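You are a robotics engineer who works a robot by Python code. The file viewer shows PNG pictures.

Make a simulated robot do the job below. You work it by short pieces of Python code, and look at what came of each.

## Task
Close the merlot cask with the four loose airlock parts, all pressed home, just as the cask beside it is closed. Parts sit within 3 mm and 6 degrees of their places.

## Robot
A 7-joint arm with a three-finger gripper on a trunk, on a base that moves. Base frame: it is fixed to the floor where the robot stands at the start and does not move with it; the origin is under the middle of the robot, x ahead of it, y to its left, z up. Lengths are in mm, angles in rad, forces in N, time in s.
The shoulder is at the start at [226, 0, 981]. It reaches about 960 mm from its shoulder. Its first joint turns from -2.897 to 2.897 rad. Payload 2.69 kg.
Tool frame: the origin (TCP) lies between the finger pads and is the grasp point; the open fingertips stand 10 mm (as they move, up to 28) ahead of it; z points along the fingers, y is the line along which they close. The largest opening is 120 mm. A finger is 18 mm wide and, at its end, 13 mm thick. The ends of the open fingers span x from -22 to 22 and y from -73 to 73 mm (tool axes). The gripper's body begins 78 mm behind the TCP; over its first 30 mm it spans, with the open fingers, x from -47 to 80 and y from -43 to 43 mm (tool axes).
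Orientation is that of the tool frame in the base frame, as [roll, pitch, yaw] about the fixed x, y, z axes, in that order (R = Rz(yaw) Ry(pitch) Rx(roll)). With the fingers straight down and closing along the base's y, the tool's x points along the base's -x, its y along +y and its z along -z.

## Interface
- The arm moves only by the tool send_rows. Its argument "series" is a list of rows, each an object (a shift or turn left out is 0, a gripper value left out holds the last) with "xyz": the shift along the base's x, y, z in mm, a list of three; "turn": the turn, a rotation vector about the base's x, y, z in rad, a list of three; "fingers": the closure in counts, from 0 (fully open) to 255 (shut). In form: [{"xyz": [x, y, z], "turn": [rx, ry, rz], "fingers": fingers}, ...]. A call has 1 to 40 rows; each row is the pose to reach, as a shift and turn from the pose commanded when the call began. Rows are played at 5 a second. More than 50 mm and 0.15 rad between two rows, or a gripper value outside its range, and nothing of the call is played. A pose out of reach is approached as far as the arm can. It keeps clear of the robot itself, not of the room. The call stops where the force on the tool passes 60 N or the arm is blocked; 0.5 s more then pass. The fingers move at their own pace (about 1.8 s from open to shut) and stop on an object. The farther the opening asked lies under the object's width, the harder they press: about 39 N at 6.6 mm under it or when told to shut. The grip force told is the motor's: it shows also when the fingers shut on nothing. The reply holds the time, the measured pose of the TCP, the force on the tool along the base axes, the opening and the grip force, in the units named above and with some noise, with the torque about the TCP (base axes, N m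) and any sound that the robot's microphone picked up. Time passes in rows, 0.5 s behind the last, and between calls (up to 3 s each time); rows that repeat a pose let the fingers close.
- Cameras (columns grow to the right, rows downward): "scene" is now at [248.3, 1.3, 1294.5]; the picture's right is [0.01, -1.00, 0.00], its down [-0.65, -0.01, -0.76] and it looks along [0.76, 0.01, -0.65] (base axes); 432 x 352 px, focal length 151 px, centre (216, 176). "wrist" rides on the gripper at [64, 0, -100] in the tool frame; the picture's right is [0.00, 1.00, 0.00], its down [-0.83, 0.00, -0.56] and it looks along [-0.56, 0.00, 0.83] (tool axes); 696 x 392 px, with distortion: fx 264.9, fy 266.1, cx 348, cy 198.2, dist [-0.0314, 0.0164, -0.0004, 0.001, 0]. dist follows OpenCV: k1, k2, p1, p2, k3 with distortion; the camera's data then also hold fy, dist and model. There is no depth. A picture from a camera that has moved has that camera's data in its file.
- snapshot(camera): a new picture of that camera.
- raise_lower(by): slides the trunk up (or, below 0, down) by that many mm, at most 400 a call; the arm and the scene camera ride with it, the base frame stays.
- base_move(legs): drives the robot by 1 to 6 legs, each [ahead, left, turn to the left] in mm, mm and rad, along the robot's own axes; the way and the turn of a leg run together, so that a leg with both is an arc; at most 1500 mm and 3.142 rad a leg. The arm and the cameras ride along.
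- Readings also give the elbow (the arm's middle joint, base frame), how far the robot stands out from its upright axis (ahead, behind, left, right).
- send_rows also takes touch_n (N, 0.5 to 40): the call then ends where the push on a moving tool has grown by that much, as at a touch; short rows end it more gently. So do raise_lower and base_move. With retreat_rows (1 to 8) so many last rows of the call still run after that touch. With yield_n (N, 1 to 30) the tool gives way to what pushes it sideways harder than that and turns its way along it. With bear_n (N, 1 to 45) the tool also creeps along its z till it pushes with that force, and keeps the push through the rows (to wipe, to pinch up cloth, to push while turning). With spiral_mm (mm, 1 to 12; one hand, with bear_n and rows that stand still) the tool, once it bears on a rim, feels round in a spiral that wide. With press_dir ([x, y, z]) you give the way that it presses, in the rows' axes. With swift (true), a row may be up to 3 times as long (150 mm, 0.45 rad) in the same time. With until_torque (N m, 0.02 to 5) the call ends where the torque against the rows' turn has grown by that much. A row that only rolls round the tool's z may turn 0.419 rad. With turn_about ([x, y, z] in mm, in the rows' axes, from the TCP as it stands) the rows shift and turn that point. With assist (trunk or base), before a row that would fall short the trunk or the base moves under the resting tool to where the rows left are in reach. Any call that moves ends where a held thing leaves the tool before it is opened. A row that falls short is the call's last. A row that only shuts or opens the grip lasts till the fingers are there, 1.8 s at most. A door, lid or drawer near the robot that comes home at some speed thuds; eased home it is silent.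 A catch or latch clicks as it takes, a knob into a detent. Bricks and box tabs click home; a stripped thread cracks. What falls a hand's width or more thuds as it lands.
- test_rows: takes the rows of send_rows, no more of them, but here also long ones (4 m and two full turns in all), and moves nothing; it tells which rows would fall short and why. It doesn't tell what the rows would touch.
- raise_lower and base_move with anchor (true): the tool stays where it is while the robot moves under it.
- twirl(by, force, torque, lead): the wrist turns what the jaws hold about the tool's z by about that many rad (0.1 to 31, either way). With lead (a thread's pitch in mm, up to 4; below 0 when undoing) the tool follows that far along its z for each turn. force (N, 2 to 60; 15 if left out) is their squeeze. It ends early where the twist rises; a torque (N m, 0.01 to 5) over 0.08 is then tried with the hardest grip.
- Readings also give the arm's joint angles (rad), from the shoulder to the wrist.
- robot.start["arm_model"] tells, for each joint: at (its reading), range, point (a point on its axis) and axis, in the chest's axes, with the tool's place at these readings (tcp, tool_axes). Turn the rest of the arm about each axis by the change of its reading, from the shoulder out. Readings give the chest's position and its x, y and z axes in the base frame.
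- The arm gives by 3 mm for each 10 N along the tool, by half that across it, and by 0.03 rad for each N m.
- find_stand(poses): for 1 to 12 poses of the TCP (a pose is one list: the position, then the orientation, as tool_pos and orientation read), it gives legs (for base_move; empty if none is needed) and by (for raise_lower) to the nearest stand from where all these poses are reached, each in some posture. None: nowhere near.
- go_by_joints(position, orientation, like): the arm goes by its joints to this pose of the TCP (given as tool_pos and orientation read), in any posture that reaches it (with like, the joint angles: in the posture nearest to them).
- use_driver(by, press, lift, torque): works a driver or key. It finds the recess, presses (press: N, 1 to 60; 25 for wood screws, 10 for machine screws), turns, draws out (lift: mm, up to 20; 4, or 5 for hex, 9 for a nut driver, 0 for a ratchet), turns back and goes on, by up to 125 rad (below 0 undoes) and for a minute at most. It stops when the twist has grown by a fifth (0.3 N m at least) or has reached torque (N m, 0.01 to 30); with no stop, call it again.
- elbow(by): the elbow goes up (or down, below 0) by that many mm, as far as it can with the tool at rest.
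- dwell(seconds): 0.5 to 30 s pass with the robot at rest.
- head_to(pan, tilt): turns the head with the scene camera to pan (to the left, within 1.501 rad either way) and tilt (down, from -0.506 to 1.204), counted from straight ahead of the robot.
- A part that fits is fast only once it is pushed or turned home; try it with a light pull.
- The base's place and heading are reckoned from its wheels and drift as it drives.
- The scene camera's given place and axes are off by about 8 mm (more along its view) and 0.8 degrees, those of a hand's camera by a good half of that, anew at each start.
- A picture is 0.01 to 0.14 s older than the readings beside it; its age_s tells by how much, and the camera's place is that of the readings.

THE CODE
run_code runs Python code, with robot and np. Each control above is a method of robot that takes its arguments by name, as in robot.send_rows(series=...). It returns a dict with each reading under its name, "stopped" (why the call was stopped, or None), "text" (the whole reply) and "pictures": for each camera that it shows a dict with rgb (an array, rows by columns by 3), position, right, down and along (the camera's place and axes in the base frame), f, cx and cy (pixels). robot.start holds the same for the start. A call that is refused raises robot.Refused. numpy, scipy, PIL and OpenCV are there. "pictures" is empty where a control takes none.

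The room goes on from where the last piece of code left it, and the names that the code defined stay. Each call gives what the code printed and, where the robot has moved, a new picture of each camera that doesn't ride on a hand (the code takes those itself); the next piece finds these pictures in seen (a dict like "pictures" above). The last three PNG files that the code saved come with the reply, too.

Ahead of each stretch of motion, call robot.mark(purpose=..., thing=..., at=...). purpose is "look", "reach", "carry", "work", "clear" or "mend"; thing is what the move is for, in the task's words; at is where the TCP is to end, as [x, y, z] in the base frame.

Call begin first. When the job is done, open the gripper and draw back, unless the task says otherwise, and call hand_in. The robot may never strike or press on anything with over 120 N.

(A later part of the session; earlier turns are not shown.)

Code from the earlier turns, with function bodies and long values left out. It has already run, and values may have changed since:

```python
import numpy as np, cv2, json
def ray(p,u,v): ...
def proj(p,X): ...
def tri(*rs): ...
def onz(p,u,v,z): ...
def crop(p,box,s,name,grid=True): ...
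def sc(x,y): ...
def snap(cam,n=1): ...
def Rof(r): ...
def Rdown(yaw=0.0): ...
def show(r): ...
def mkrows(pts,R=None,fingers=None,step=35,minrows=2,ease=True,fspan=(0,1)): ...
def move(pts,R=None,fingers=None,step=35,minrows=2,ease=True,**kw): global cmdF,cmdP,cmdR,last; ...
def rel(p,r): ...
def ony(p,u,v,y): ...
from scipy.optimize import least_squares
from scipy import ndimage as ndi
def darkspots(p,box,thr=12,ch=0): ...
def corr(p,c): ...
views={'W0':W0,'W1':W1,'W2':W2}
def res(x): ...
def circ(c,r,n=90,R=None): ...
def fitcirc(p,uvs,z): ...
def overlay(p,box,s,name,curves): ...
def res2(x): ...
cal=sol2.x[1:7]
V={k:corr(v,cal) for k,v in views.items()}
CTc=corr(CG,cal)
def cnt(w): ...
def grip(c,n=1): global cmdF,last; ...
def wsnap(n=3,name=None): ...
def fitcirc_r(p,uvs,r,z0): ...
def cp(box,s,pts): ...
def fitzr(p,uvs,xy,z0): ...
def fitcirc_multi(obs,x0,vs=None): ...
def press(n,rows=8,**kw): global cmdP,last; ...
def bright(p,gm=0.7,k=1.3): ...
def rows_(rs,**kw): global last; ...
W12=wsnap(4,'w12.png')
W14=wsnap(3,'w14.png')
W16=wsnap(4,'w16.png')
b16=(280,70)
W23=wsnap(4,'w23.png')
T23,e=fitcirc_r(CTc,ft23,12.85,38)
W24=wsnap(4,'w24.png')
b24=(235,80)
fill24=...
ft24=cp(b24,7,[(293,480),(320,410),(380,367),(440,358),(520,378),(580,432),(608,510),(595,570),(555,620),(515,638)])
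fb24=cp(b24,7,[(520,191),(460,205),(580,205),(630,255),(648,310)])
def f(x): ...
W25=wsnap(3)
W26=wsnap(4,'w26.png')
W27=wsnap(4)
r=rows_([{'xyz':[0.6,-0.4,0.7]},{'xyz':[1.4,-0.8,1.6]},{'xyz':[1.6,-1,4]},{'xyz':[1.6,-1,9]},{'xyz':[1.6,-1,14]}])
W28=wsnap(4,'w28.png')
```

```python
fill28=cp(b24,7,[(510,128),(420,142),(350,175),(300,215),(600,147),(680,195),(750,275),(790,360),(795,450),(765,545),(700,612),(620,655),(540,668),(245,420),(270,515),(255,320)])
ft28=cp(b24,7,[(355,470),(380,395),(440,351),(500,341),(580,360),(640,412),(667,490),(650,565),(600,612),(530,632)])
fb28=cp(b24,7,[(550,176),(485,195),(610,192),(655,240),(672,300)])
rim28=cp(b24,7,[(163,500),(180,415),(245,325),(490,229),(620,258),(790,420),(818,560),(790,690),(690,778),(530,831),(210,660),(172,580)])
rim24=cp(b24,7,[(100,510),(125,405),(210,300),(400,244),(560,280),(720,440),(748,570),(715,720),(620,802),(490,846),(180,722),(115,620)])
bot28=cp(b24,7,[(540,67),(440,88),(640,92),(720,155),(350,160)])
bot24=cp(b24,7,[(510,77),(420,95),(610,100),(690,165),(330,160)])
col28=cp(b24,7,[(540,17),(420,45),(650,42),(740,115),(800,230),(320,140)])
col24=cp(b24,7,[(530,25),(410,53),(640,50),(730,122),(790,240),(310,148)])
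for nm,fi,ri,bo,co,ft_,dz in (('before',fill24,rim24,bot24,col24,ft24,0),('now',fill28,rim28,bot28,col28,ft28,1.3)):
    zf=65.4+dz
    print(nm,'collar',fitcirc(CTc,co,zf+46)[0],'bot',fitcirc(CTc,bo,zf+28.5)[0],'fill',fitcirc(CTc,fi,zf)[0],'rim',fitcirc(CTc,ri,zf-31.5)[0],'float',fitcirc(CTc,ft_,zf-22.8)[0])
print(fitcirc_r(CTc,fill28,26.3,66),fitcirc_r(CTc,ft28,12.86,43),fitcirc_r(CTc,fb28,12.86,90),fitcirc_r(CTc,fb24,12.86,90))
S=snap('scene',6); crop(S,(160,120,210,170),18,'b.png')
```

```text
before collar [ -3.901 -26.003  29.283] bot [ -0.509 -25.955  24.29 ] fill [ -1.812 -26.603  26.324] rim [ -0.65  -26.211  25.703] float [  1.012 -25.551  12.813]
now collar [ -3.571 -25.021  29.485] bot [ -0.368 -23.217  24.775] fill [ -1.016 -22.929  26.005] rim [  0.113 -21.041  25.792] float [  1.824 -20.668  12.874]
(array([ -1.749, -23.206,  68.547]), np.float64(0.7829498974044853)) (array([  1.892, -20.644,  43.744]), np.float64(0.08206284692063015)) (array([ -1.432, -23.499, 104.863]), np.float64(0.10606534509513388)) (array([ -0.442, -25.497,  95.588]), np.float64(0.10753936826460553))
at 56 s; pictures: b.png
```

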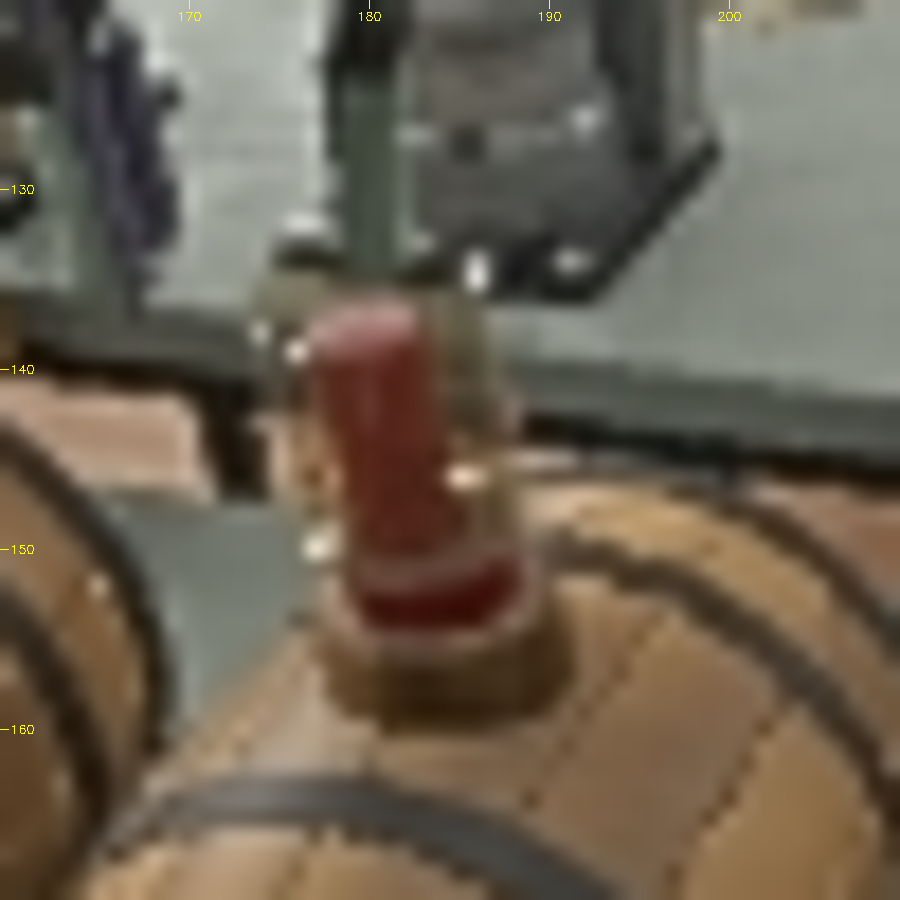

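```python
def sample(img,uv):
    return np.stack([ndi.map_coordinates(img[...,k],[uv[...,1],uv[...,0]],order=3,mode='nearest') for k in range(3)],-1)
def redness(c): return np.log(c[...,0]+5)-np.log(c[...,1]+5)
def line_pts(img,cam,C,r,n=240,w=2.0,minc=0.08):
    # ridge of redness along the normal of a circle
    A=proj(cam,circ(C,r,n)); Bn=proj(cam,circ(C,r+0.5,n)); N=Bn-A; N/=np.linalg.norm(N,axis=1)[:,None]
    s=np.arange(-w-1.5,w+1.51,0.1); uv=A[:,None]+N[:,None]*s[None,:,None]
    R=redness(sample(img,uv)); k=15
    ridge=R[:,k:-k]-0.5*(R[:,:-2*k]+R[:,2*k:]); asym=np.abs(R[:,:-2*k]-R[:,2*k:])
    i=ridge.argmax(1); j=np.arange(n); ok=(ridge[j,i]>minc)&(asym[j,i]<ridge[j,i]*0.8)&(i>0)&(i<ridge.shape[1]-1)
    return (A+N*s[k:-k][i][:,None])[ok]
def robfit(cam,pts,r,x0):
    rs=[ray(cam,*q) for q in pts]; O=np.array([a for a,b in rs]); D=np.array([b for a,b in rs])
    def f(x):
        P=O+D*((x[2]-O[:,2])/D[:,2])[:,None]; return np.linalg.norm(P[:,:2]-x[:2],axis=1)-r
    s=least_squares(f,x0,loss='cauchy',f_scale=0.12); return s.x,np.median(np.abs(s.fun)),len(pts)
def side_edges(img,cam,C,r,zs,w=2.5):
    # azimuth of the two silhouette lines of an upright cylinder
    o=cam['position']; d=np.array(C[:2])-o[:2]; L=np.linalg.norm(d); a0=np.arctan2(d[1],d[0]); da=np.arcsin(r/L); Lt=np.sqrt(L*L-r*r); out=[]
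    for sg in (-1,1):
        e=[]
        for z in zs:
            aa=a0+sg*da+np.linspace(-w,w,101)*0.62/Lt
            X=np.stack([o[0]+Lt*np.cos(aa),o[1]+Lt*np.sin(aa),z+0*aa],1)
            c=sample(img,proj(cam,X)); gr=np.linalg.norm(np.gradient(ndi.gaussian_filter1d(c,6,axis=0),axis=0),axis=1)
            i=gr[8:-8].argmax()+8; e.append(aa[i])
        out.append(np.array(e))
    return out
res_={}
for nm,Wp,C0,T0 in (('W23',W23,[-1.4,0.44,63.7],[1.2,1.4]),('W24',W24,[-1.8,-26.6,65.4],[0.9,-25.6])):
    img=Wp['rgb'].astype(float); C=np.array(C0)
    for _ in range(2):
        pts=line_pts(img,CTc,C,26.3); C,m,n=robfit(CTc,pts,26.3,C)
    zs=C[2]+np.arange(-20,10,2.)
    l,r_=side_edges(img,CTc,T0,12.86,zs)
    o=CTc['position']; d=C[:2]-o[:2]; L=np.linalg.norm(d); a0=np.arctan2(d[1],d[0])
    print(nm,C,m,n,'azim',a0,L); print(' l',(l-a0)*L); print(' r',(r_-a0)*L); print(' mid',((l+r_)/2-a0)*L)
    res_[nm]=(C,a0,L,l,r_,zs)
```

```text
W23 [-1.737  0.383 64.521] 0.06040977904492095 107 azim -3.1209875399866895 65.9675316700358
 l [-14.989 -14.724 -14.724 -14.79  -14.525 -14.293 -14.094 -13.564 -14.625
 -14.426 -14.558 -14.591 -14.492 -14.26  -14.326]
 r [12.788 12.755 12.523 12.623 12.656 12.424 13.02  12.49  12.589 12.49
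 12.391 12.49  12.457 12.457 12.457]
 mid [-1.1   -0.984 -1.1   -1.084 -0.935 -0.935 -0.537 -0.537 -1.018 -0.968
 -1.084 -1.051 -1.018 -0.902 -0.935]
W24 [ -2.166 -26.933  67.344] 0.06546747348713566 82 azim -2.733830507320202 72.31133457790006
 l [-13.538 -13.472 -13.604 -13.571 -13.439 -13.472 -13.505 -13.77  -13.472
 -13.472 -13.505 -13.704 -13.67  -13.538 -13.505]
 r [13.885 13.786 13.654 13.654 13.687 13.654 13.621 13.72  13.654 13.654
 13.654 13.72  13.621 13.521 13.455]
 mid [ 0.174  0.157  0.025  0.041  0.124  0.091  0.058 -0.025  0.091  0.091
  0.074  0.008 -0.025 -0.008 -0.025]
at 56 s; pictures: none, as the robot has not moved
```

```python
def measure_float(Wp,C0,T0,show_=True):
    img=Wp['rgb'].astype(float); C=np.array(C0,float)
    for w in (4,2,2):
        pts=line_pts(img,CTc,C,26.3,w=w); C,m,n=robfit(CTc,pts,26.3,C)
    return C,m,n
robot.mark(purpose='mend',thing='float cap',at=[783.5,174,1052])
r=rows_([{'xyz':[-3,2.5,-1]},{'xyz':[-5.8,4.2,-4]},{'xyz':[-5.8,4.2,-7]},{'xyz':[-5.8,4.2,-9]},{'xyz':[-5.8,4.2,-10.5]},{'xyz':[-5.8,4.2,-12]},{'xyz':[-5.8,4.2,-13.5]},{'xyz':[-5.8,4.2,-15]}],touch_n=2)
W29=wsnap(4); print(W29['position'])
crop(W29,(235,85,365,225),7,'a.png')
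```

```text
{'stopped': "stopped in row 8: the force on the tool changed by as much as was asked; the commanded pose now lies on the row's line, as far along as the tool got", 'time': 58.0, 'tool_pos': [780.2, 174.4, 1052.6], 'orientation': [-3.14, -0.002, -3.138], 'contact_force': [1.0, 0.7, 1.9], 'ft_torque': [-0.01, -0.05, -0.01], 'grip_width': 40.5, 'gripper_force': 0.1, 'joint angles': [0.291, 2.037, -1.398, 1.061, 1.916, -1.932, 0.869], 'elbow': [541.8, -60.2, 1149.1], 'chest position': [126.0, 0.1, 984.5]}
["joints allow a turn about the tool's z of: [2.094, -3.84]", "stopped in row 8: the force on the tool changed by as much as was asked; the commanded pose now lies on the row's line, as far along as the tool got"]
[ 715.7  174.6 1152.4]
at 58 s; pictures: scene, a.png
```

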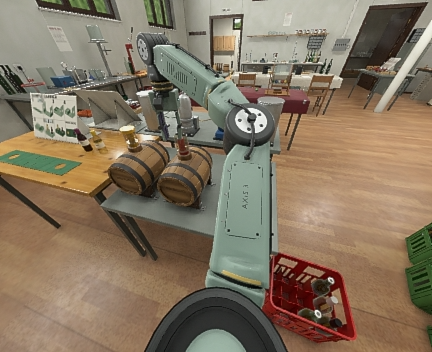

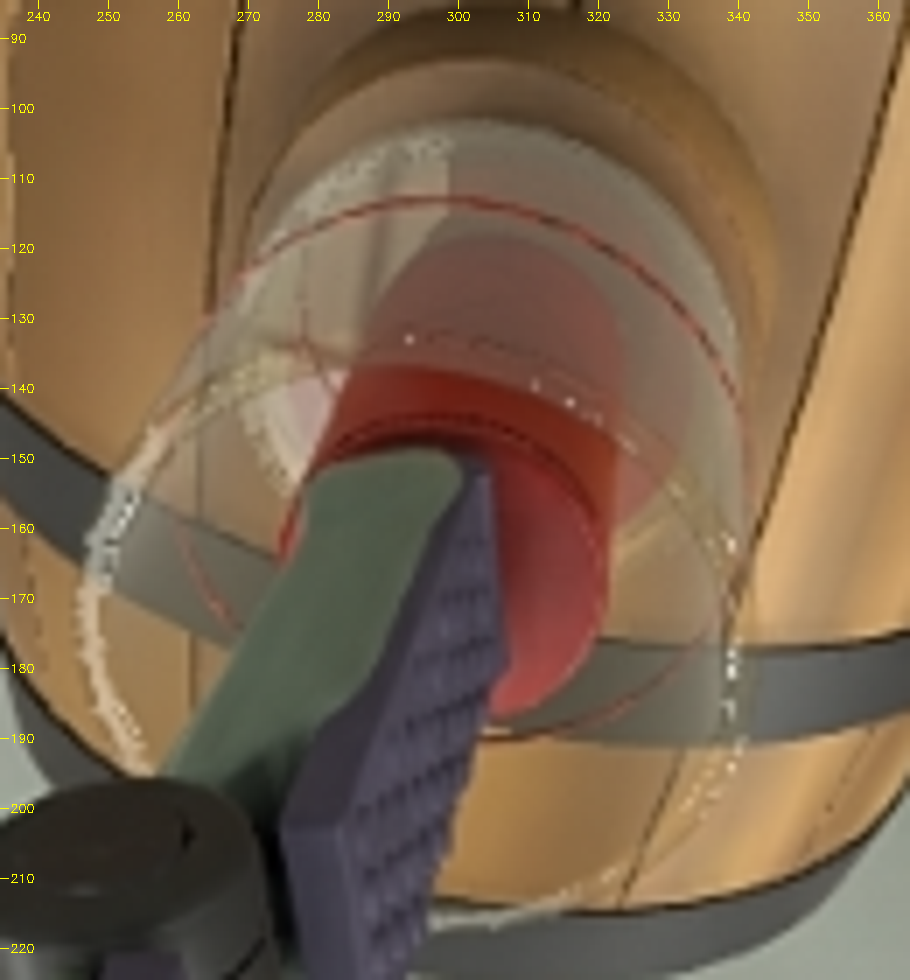

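```python
r=rows_([{'xyz':[0.93*d,-0.37*d,0]} for d in (0.7,1.4,2.1,2.8,3.5,3.5)],bear_n=2.5)
W30=wsnap(4); print(W30['position'])
crop(W30,(235,85,365,225),7,'a.png')
print(measure_float(W29,[-7,-27,56],None),measure_float(W30,[-5,-27,56],None))
```

```text
{'stopped': None, 'time': 59.7, 'tool_pos': [783.5, 174.2, 1053.0], 'orientation': [-3.14, -0.004, -3.141], 'contact_force': [-1.6, 0.2, 2.6], 'ft_torque': [-0.07, 0.02, -0.05], 'grip_width': 40.5, 'gripper_force': 0.0, 'joint angles': [0.284, 2.035, -1.401, 1.04, 1.911, -1.937, 0.857], 'elbow': [541.6, -55.5, 1148.8], 'chest position': [125.8, 0.1, 984.5]}
["joints allow a turn about the tool's z of: [2.094, -3.84]"]
[ 718.5  172.8 1152.8]
(array([ -7.037, -27.203,  56.312]), np.float64(0.07241681993950166), 106) (array([ -4.66 , -25.64 ,  58.001]), np.float64(0.06080185668015048), 95)
at 60 s; pictures: scene, a.png
```

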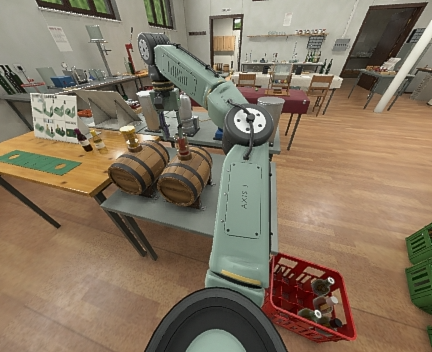

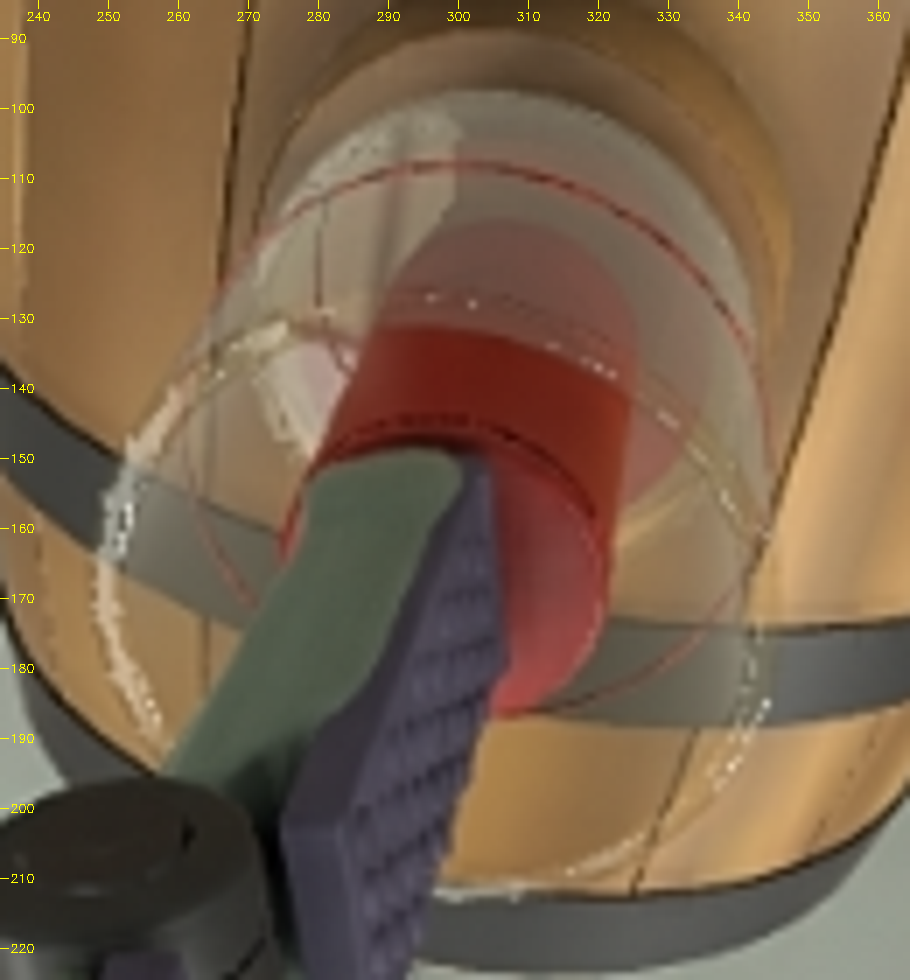

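```python
r=rows_([{'xyz':[0.55,-0.2,0]},{'xyz':[1.1,-0.4,0]},{'xyz':[1.1,-0.4,0.8]},{'xyz':[1.1,-0.4,3]},{'xyz':[1.1,-0.4,8]},{'xyz':[1.1,-0.4,14]}])
W31=wsnap(5); print(W31['position'])
crop(W31,(235,80,365,220),7,'a.png')
C,m,n=measure_float(W31,[-2.5,-25.5,68],None); print(C,m,n)
```

```text
{'stopped': None, 'time': 61.3, 'tool_pos': [785.0, 173.0, 1066.6], 'orientation': [-3.14, -0.001, -3.137], 'contact_force': [-0.5, 0.3, 0.9], 'ft_torque': [0.03, -0.02, -0.04], 'grip_width': 40.5, 'gripper_force': 0.1, 'joint angles': [0.264, 2.049, -1.396, 0.993, 1.904, -1.962, 0.834], 'elbow': [542.7, -52.1, 1156.7], 'chest position': [125.9, 0.1, 984.5]}
["joints allow a turn about the tool's z of: [2.094, -3.84]"]
[ 721.3  172.7 1165.8]
[ -2.445 -25.529  70.207] 0.06183227530250868 78
at 61 s; pictures: scene, a.png
```

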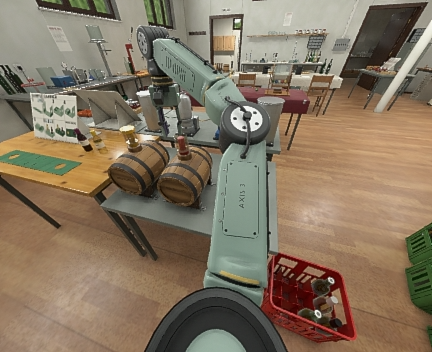

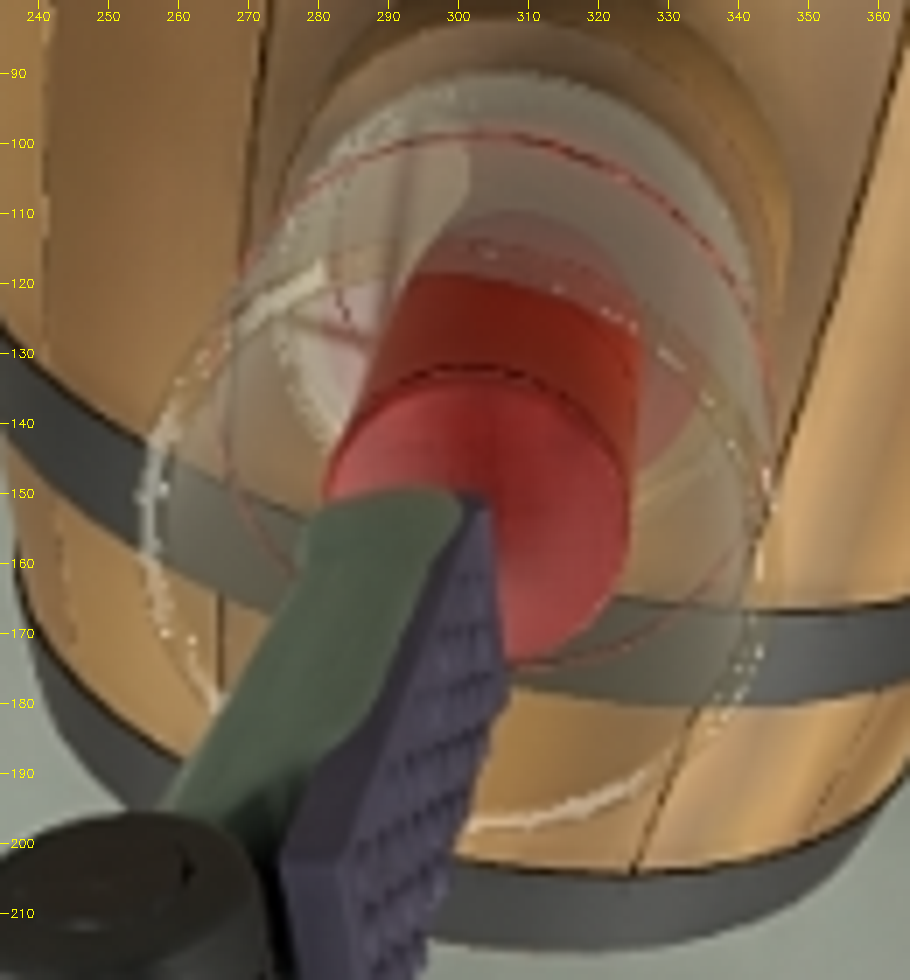

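```python
print('in hand',measure_float(W12,[0.4,0.24,17.7],None),measure_float(W14,[0.4,0.24,17.7],None))
print('W16',measure_float(W16,[0,-0.45,77.2],None))
# shift of the cask between W24 (cup upright) and W31
def shift(a,b,box):
    x0,y0,x1,y1=box
    A=cv2.cvtColor(a['rgb'],cv2.COLOR_RGB2GRAY).astype(np.float32); B=cv2.cvtColor(b['rgb'],cv2.COLOR_RGB2GRAY).astype(np.float32)
    M=np.eye(2,3,dtype=np.float32); M[0,2]=x0; M[1,2]=y0
    cc,M=cv2.findTransformECC(A[y0:y1,x0:x1],B,M,cv2.MOTION_TRANSLATION,(3,100,1e-5),None,1); return cc,M[:,2]-[x0,y0]
print(shift(W24,W31,(265,45,350,86)),shift(W24,W28,(265,45,350,86)))
```

```text
in hand (array([ 0.265,  0.011, 17.857]), np.float64(0.04728337074449129), 167) (array([ 0.263,  0.018, 17.905]), np.float64(0.04765381745164987), 165)
W16 (array([-0.447, -0.446, 78.618]), np.float64(0.06921822353457152), 90)
(0.9790538987573608, array([-1.349, -0.603])) (0.9822221382096626, array([ 1.631, -1.306]))
at 61 s; pictures: none, as the robot has not moved
```

```python
robot.mark(purpose='mend',thing='airlock body',at=[787.3,145,1019])
cmdP=np.array([785.0,173.0,1066.5])
r=move([[787.2,145.0,1069],[787.2,145.0,1052],[787.2,145.0,1020]],fingers=cnt(70),step=14,touch_n=6)
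W32=wsnap(4,'w32.png'); print(W32['position'])
print(measure_float(W32,[0,2.3,23],None))
crop(W32,(260,80,430,270),5,'a.png')
```

```text
{'stopped': None, 'time': 64.6, 'tool_pos': [787.0, 146.5, 1018.4], 'orientation': [-3.14, -0.002, 3.139], 'contact_force': [-0.1, -0.4, -0.6], 'ft_torque': [0.01, 0.0, 0.0], 'grip_width': 70.6, 'gripper_force': 0.1, 'joint angles': [0.387, 1.979, -1.386, 1.166, 1.89, -1.888, 0.871], 'elbow': [541.6, -95.0, 1134.2], 'chest position': [125.1, 0.6, 984.8]}
["joints allow a turn about the tool's z of: [2.094, -3.84]"]
[ 721.5  144.  1120.8]
(array([-1.846,  2.619, 25.838]), np.float64(0.04716455243159956), 102)
at 65 s; pictures: scene, w32.png, a.png
```

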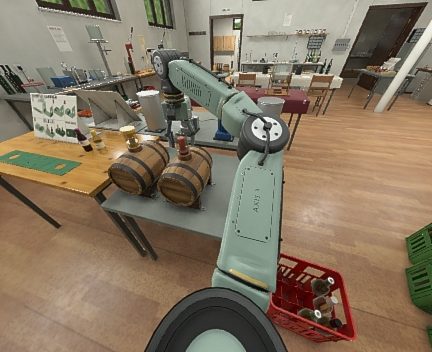

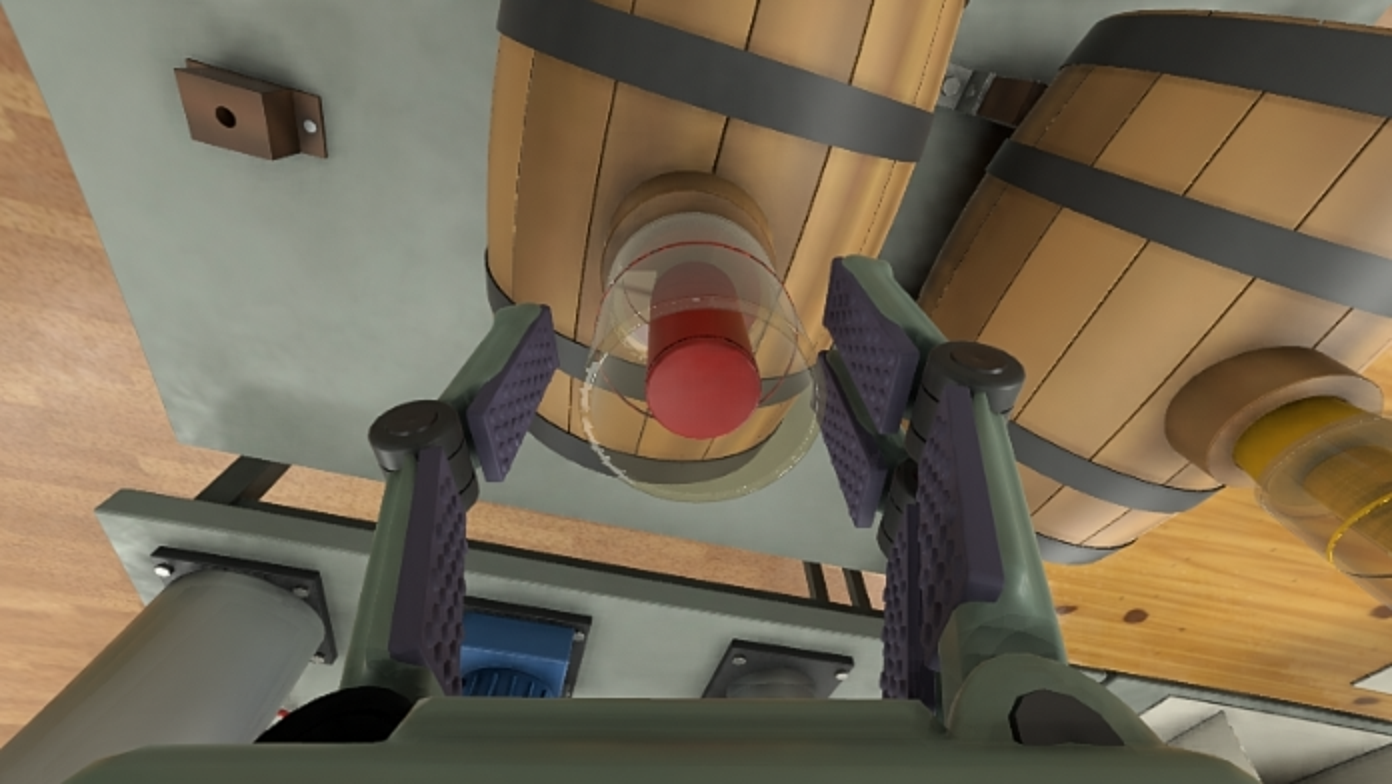

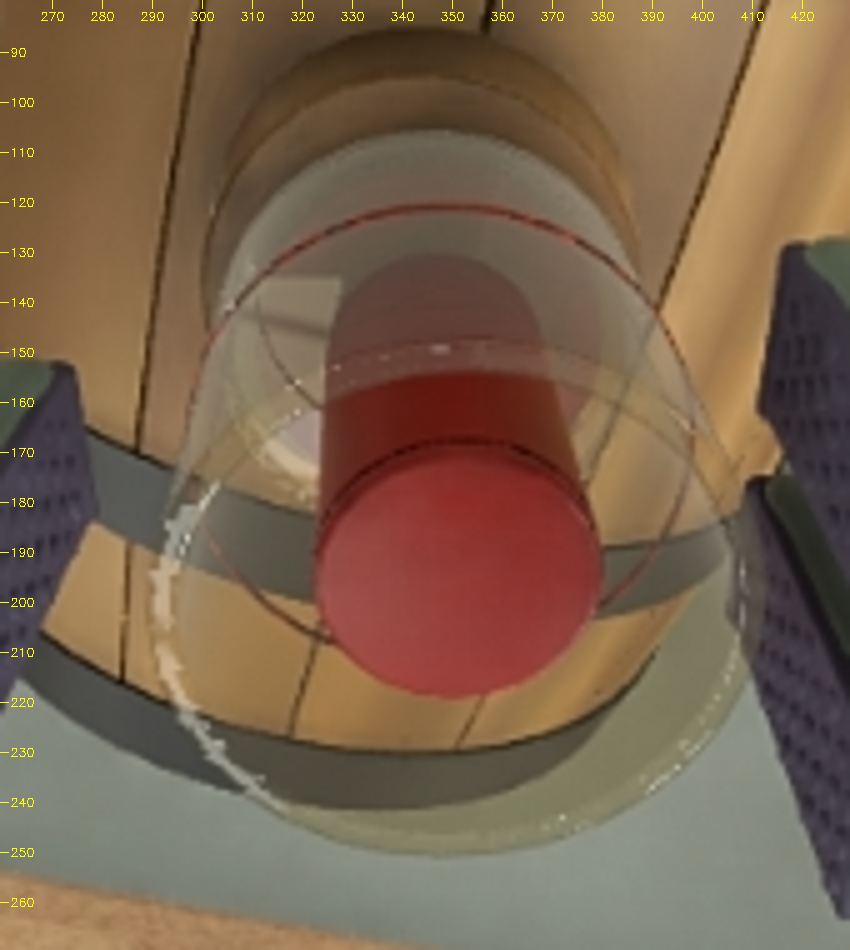

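```python
d=[1.7,0.2,0]
r=rows_([{'xyz':d,'fingers':cnt(60)},{'xyz':d,'fingers':cnt(52)},{'xyz':d,'fingers':cnt(44)},{'xyz':d,'fingers':cnt(44)},{'xyz':d,'fingers':cnt(44)}])
cmdP=cmdP+d
W33=wsnap(4,'w33.png'); print(W33['position'])
print(measure_float(W33,[0,0,25],None))
crop(W33,(260,80,430,270),5,'a.png')
```

```text
{'stopped': None, 'time': 66.2, 'tool_pos': [789.3, 146.2, 1021.4], 'orientation': [3.139, -0.004, 3.141], 'contact_force': [-0.5, 2.9, 0.3], 'ft_torque': [0.07, -0.03, 0.02], 'grip_width': 50.2, 'gripper_force': 30.2, 'joint angles': [0.38, 1.977, -1.386, 1.152, 1.888, -1.89, 0.862], 'elbow': [541.1, -91.1, 1131.7], 'chest position': [125.1, 0.8, 984.8]}
['mean force: [-1.09, 1.69, 0.23]', "joints allow a turn about the tool's z of: [2.094, -3.84]"]
[ 724.4  144.8 1120. ]
(array([ 0.9  ,  0.123, 23.998]), np.float64(0.047289367323621434), 95)
at 66 s; pictures: scene, w33.png, a.png
```

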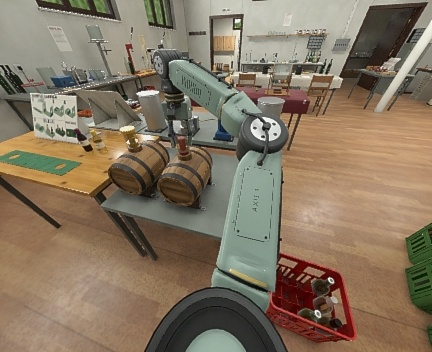

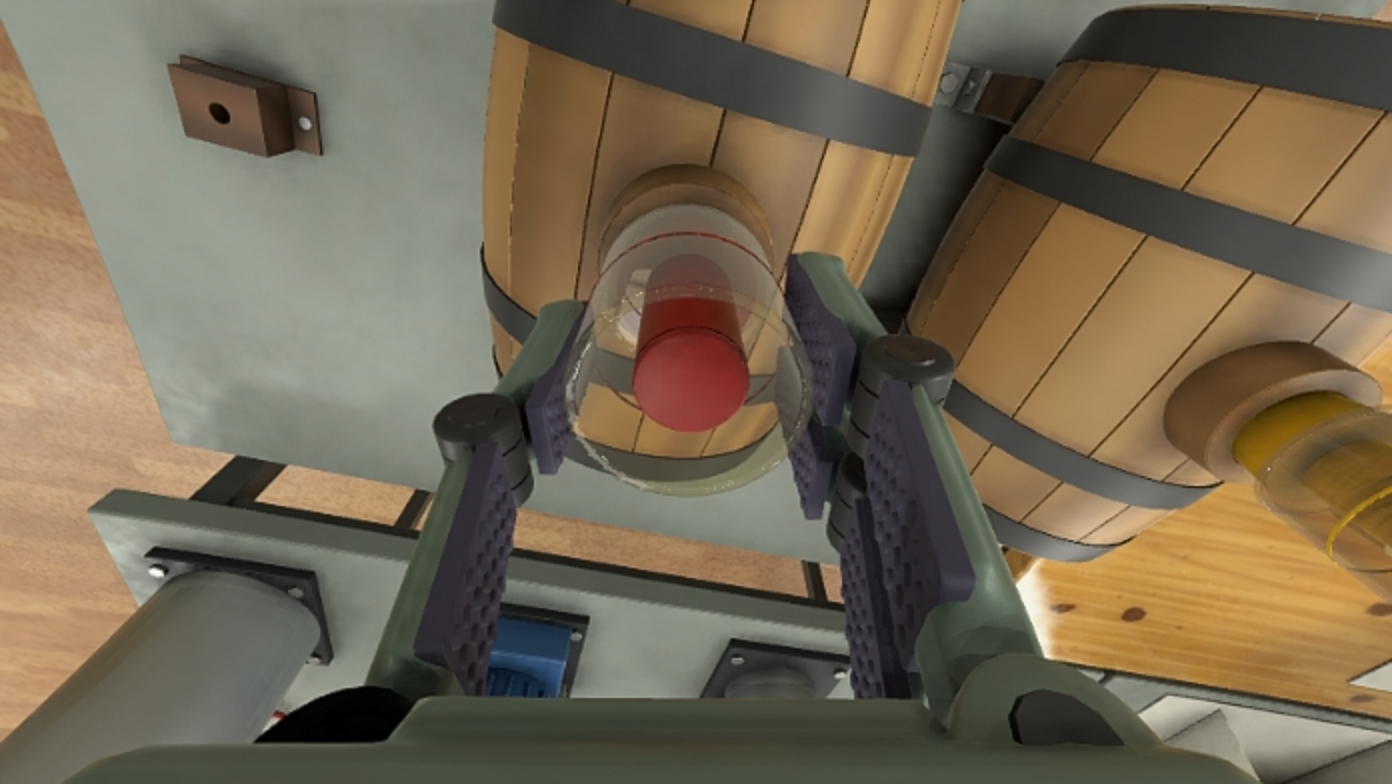

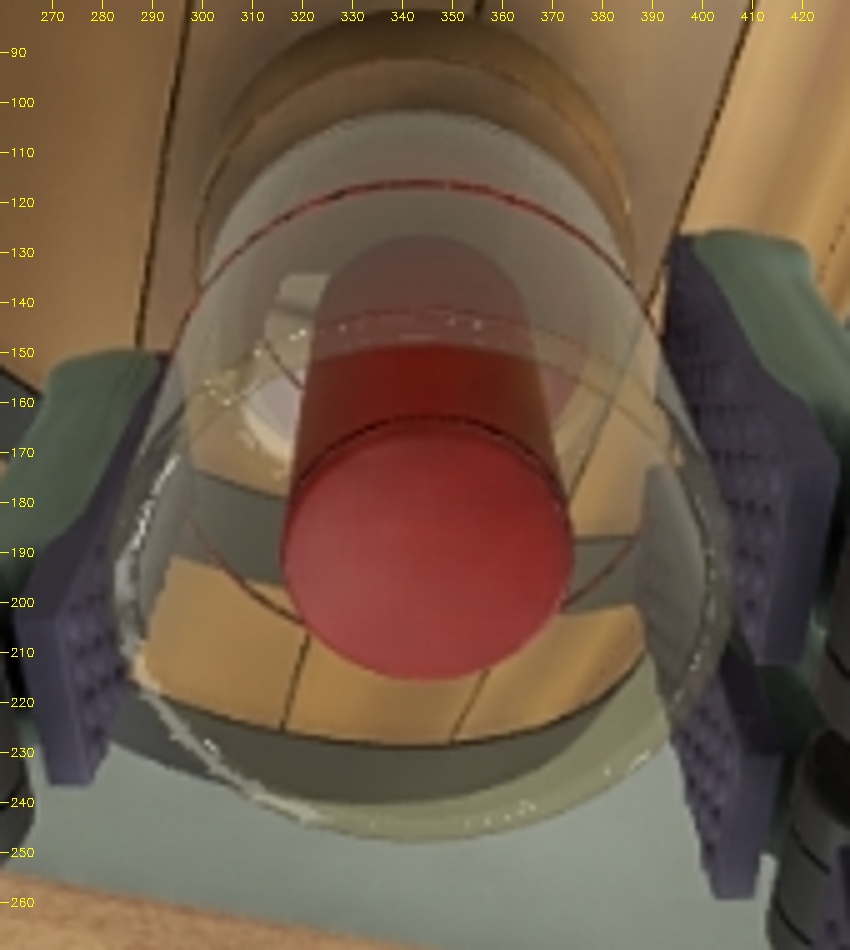

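```python
d=np.array([0,-1.5,0])
r=rows_([{'xyz':[0,-0.8,0]},{'xyz':[0,-1.5,0]},{'xyz':[0,-1.5,0]}])
cmdP=cmdP+d
W34=wsnap(4); print(W34['position'], measure_float(W34,[0.9,0,24],None))
crop(W34,(290,70,400,180),9,'a.png')
print(shift(W33,W34,(305,45,385,88)))
```

```text
{'stopped': None, 'time': 66.9, 'tool_pos': [789.3, 145.9, 1021.4], 'orientation': [3.135, -0.004, -3.141], 'contact_force': [-0.3, 3.1, -1.1], 'ft_torque': [0.2, 0.0, -0.01], 'grip_width': 50.2, 'gripper_force': 30.2, 'joint angles': [0.384, 1.976, -1.384, 1.155, 1.89, -1.888, 0.862], 'elbow': [542.5, -91.0, 1130.4], 'chest position': [125.1, 0.8, 984.8]}
["joints allow a turn about the tool's z of: [2.094, -3.84]"]
[ 724.6  143.9 1119.5] (array([ 1.143,  0.19 , 23.087]), np.float64(0.05765940824976923), 97)
(0.9971656634563733, array([0.   , 0.009]))
at 67 s; pictures: scene, a.png
```

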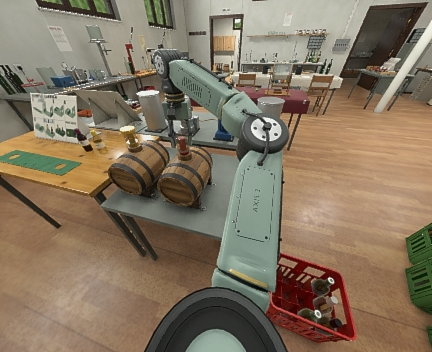

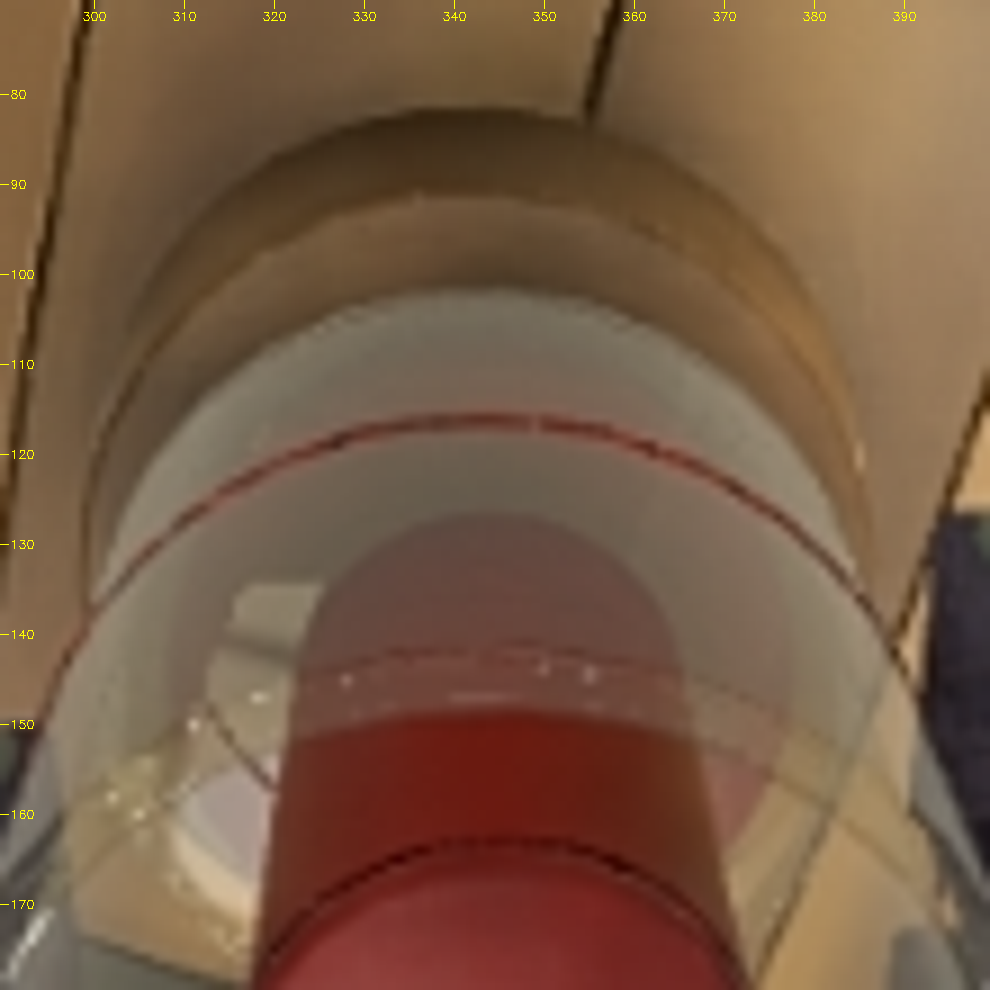

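```python
r=rows_([{'xyz':[0.4,0.5,0]}]*6,bear_n=26)
W35=wsnap(3); print(W35['position'], measure_float(W35,[0.9,0,24],None), shift(W33,W35,(305,45,385,88)))
fz=r['contact_force'][2]; up=fz*0.45
robot.mark(purpose='clear',thing='airlock body',at=[788,145,1075])
r=rows_([{'xyz':[-0.4,0,up*0.5]},{'xyz':[-0.8,0,up]},{'xyz':[-0.8,0,up]},{'xyz':[-0.8,0,up],'fingers':cnt(68)},{'xyz':[-0.8,0,up],'fingers':cnt(68)},{'xyz':[-0.8,0,up+8],'fingers':cnt(78)},{'xyz':[-0.8,0,up+26]},{'xyz':[-0.8,0,up+44]},{'xyz':[-0.8,0,up+55]}])
W36=wsnap(5,'w36.png'); print(W36['position'], measure_float(W36,[0,0,78],None))
crop(W36,(280,70,410,200),8,'a.png')
print(shift(W16,W36,(300,35,385,78)))
```

```text
{'stopped': None, 'time': 68.3, 'tool_pos': [788.7, 145.1, 1020.5], 'orientation': [3.132, 0.009, 3.14], 'contact_force': [1.2, 1.5, 26.4], 'ft_torque': [0.06, 0.07, -0.03], 'grip_width': 50.2, 'gripper_force': 30.1, 'joint angles': [0.389, 1.97, -1.379, 1.168, 1.88, -1.881, 0.869], 'elbow': [543.8, -92.0, 1131.3], 'chest position': [124.5, -0.7, 984.0]}
['mean force: [1.26, 1.98, 23.44]', "joints allow a turn about the tool's z of: [2.094, -3.84]"]
[ 721.4  142.6 1119.2] (array([ 1.107,  0.183, 23.123]), np.float64(0.05631946775258001), 94) (0.9935203728670267, array([ 0.229, -0.263]))
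{'stopped': None, 'time': 71.0, 'tool_pos': [789.2, 143.5, 1074.0], 'orientation': [3.141, 0.002, 3.141], 'contact_force': [-0.6, 1.0, 0.2], 'ft_torque': [-0.04, -0.03, 0.0], 'grip_width': 78.4, 'gripper_force': 0.0, 'joint angles': [0.314, 2.039, -1.347, 1.002, 1.871, -1.991, 0.805], 'elbow': [538.6, -65.9, 1154.6], 'chest position': [126.2, 0.7, 984.0]}
["joints allow a turn about the tool's z of: [2.269, -3.665]"]
[ 723.2  144.2 1173.9] (array([ 1.168,  1.344, 79.264]), np.float64(0.05887810339662991), 73)
(0.983537734141748, array([ 1.558, -2.94 ]))
at 71 s; pictures: scene, w36.png, a.png
```

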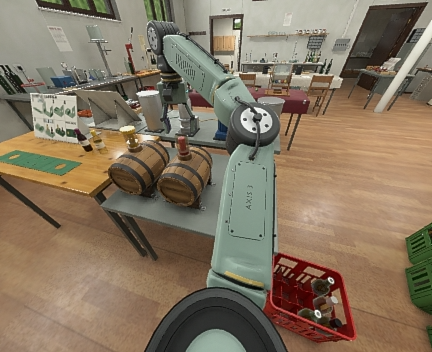

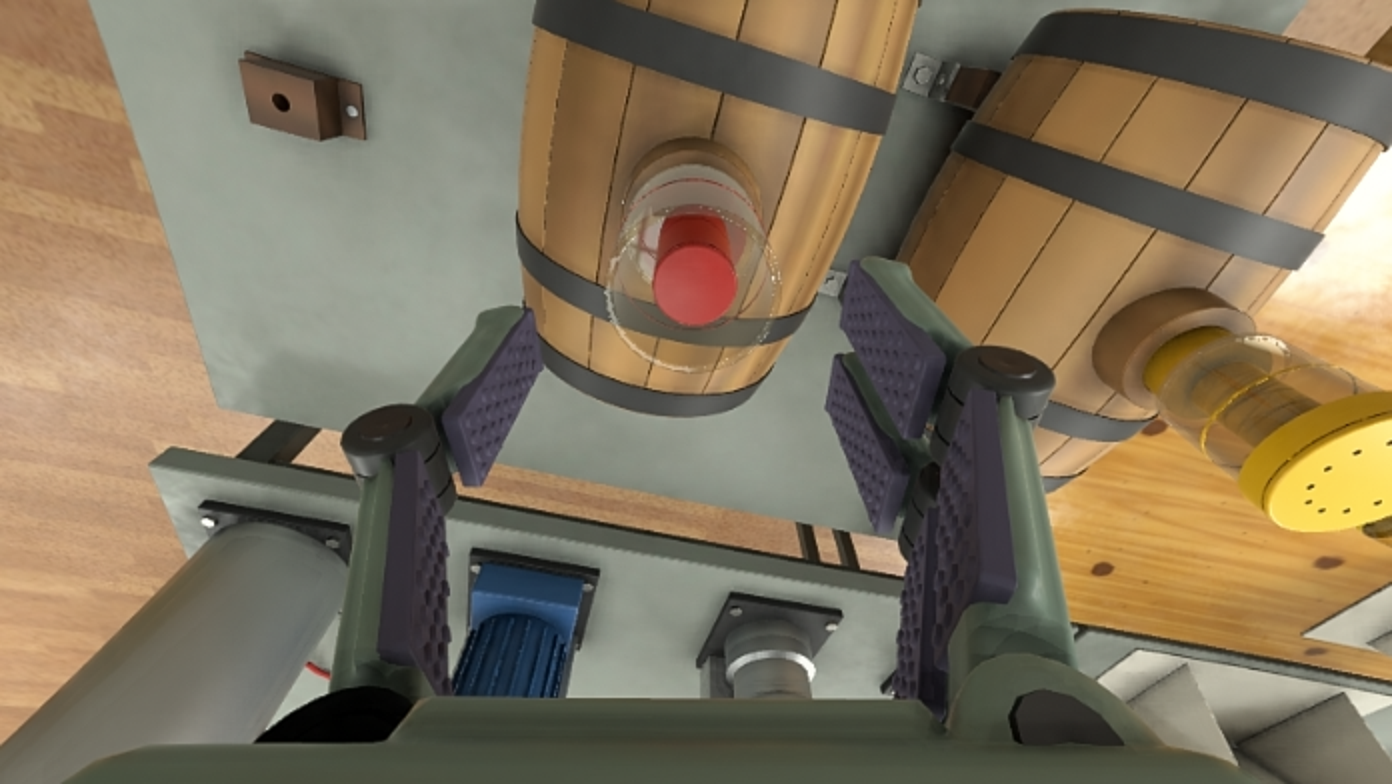

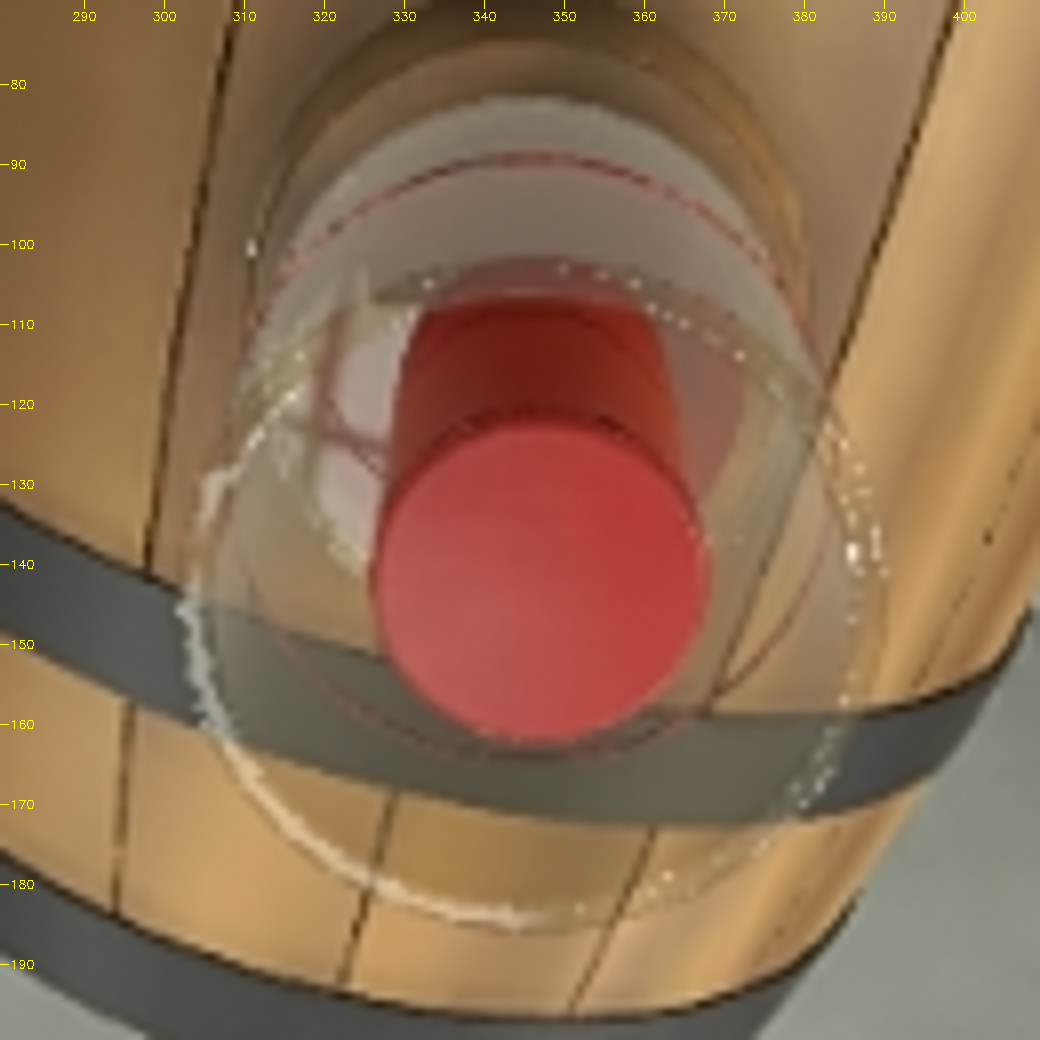

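```python
ft36=cp(b16,8,[(371,585),(711,580),(541,422),(541,744),(420,698),(662,695),(421,468),(661,466)])
print('float top',fitcirc_r(CTc,ft36,12.86,56),'fill',measure_float(W36,[1.2,1.3,79],None)[0], 'W23 ref',T23-res_['W23'][0])
cmdP=np.array([788.6,144.2,1074.0])
robot.mark(purpose='reach',thing='lid',at=[659.5,-178,751])
r=move([[760,20,1075],[665,-165,920],[659.5,-178,810]],fingers=cnt(76),step=45)
W37=wsnap(4,'w37.png'); print(W37['position']); views['W37']=W37; V['W37']=corr(W37,cal)
crop(W37,(290,80,400,190),9,'a.png')
D=darkspots(W37,(315,103,378,163)); print(D)
S=snap('scene',6); crop(S,(110,115,210,175),13,'b.png')
```

```text
float top (array([ 2.192,  2.16 , 52.839]), np.float64(0.10646913479535058)) fill [ 1.172  1.344 79.239] W23 ref [  2.896   1.041 -24.055]
{'stopped': None, 'time': 74.3, 'tool_pos': [658.8, -178.6, 811.1], 'orientation': [3.141, 0.0, 3.139], 'contact_force': [0.9, -0.2, -0.5], 'ft_torque': [-0.01, 0.0, -0.02], 'grip_width': 75.6, 'gripper_force': 0.1, 'joint angles': [1.353, 1.655, -1.461, 1.913, 1.686, -1.644, 0.569], 'elbow': [338.8, -342.6, 1014.8], 'chest position': [125.6, 0.9, 980.5]}
["joints allow a turn about the tool's z of: [2.443, -3.491]"]
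[ 594.6 -179.2  910.5]
[[315.    103.15   20.   ]
 [376.857 103.214  28.   ]
 [338.712 107.672 976.   ]
 [351.97  107.488 933.   ]
 [363.336 113.878 926.   ]
 [327.661 114.516 922.   ]
 [369.509 125.002 814.   ]
 [322.025 125.659 882.   ]
 [369.023 137.078 791.   ]
 [322.778 137.798 873.   ]
 [329.473 147.757 903.   ]
 [362.711 147.235 895.   ]
 [340.285 153.204 810.   ]
 [352.19  153.036 802.   ]
 [315.566 154.202  99.   ]
 [376.58  155.545 112.   ]
 [315.222 156.067  45.   ]
 [324.675 161.709 117.   ]
 [321.732 161.75   56.   ]
 [368.    161.839 124.   ]]
at 74 s; pictures: scene, w37.png, a.png, b.png
```

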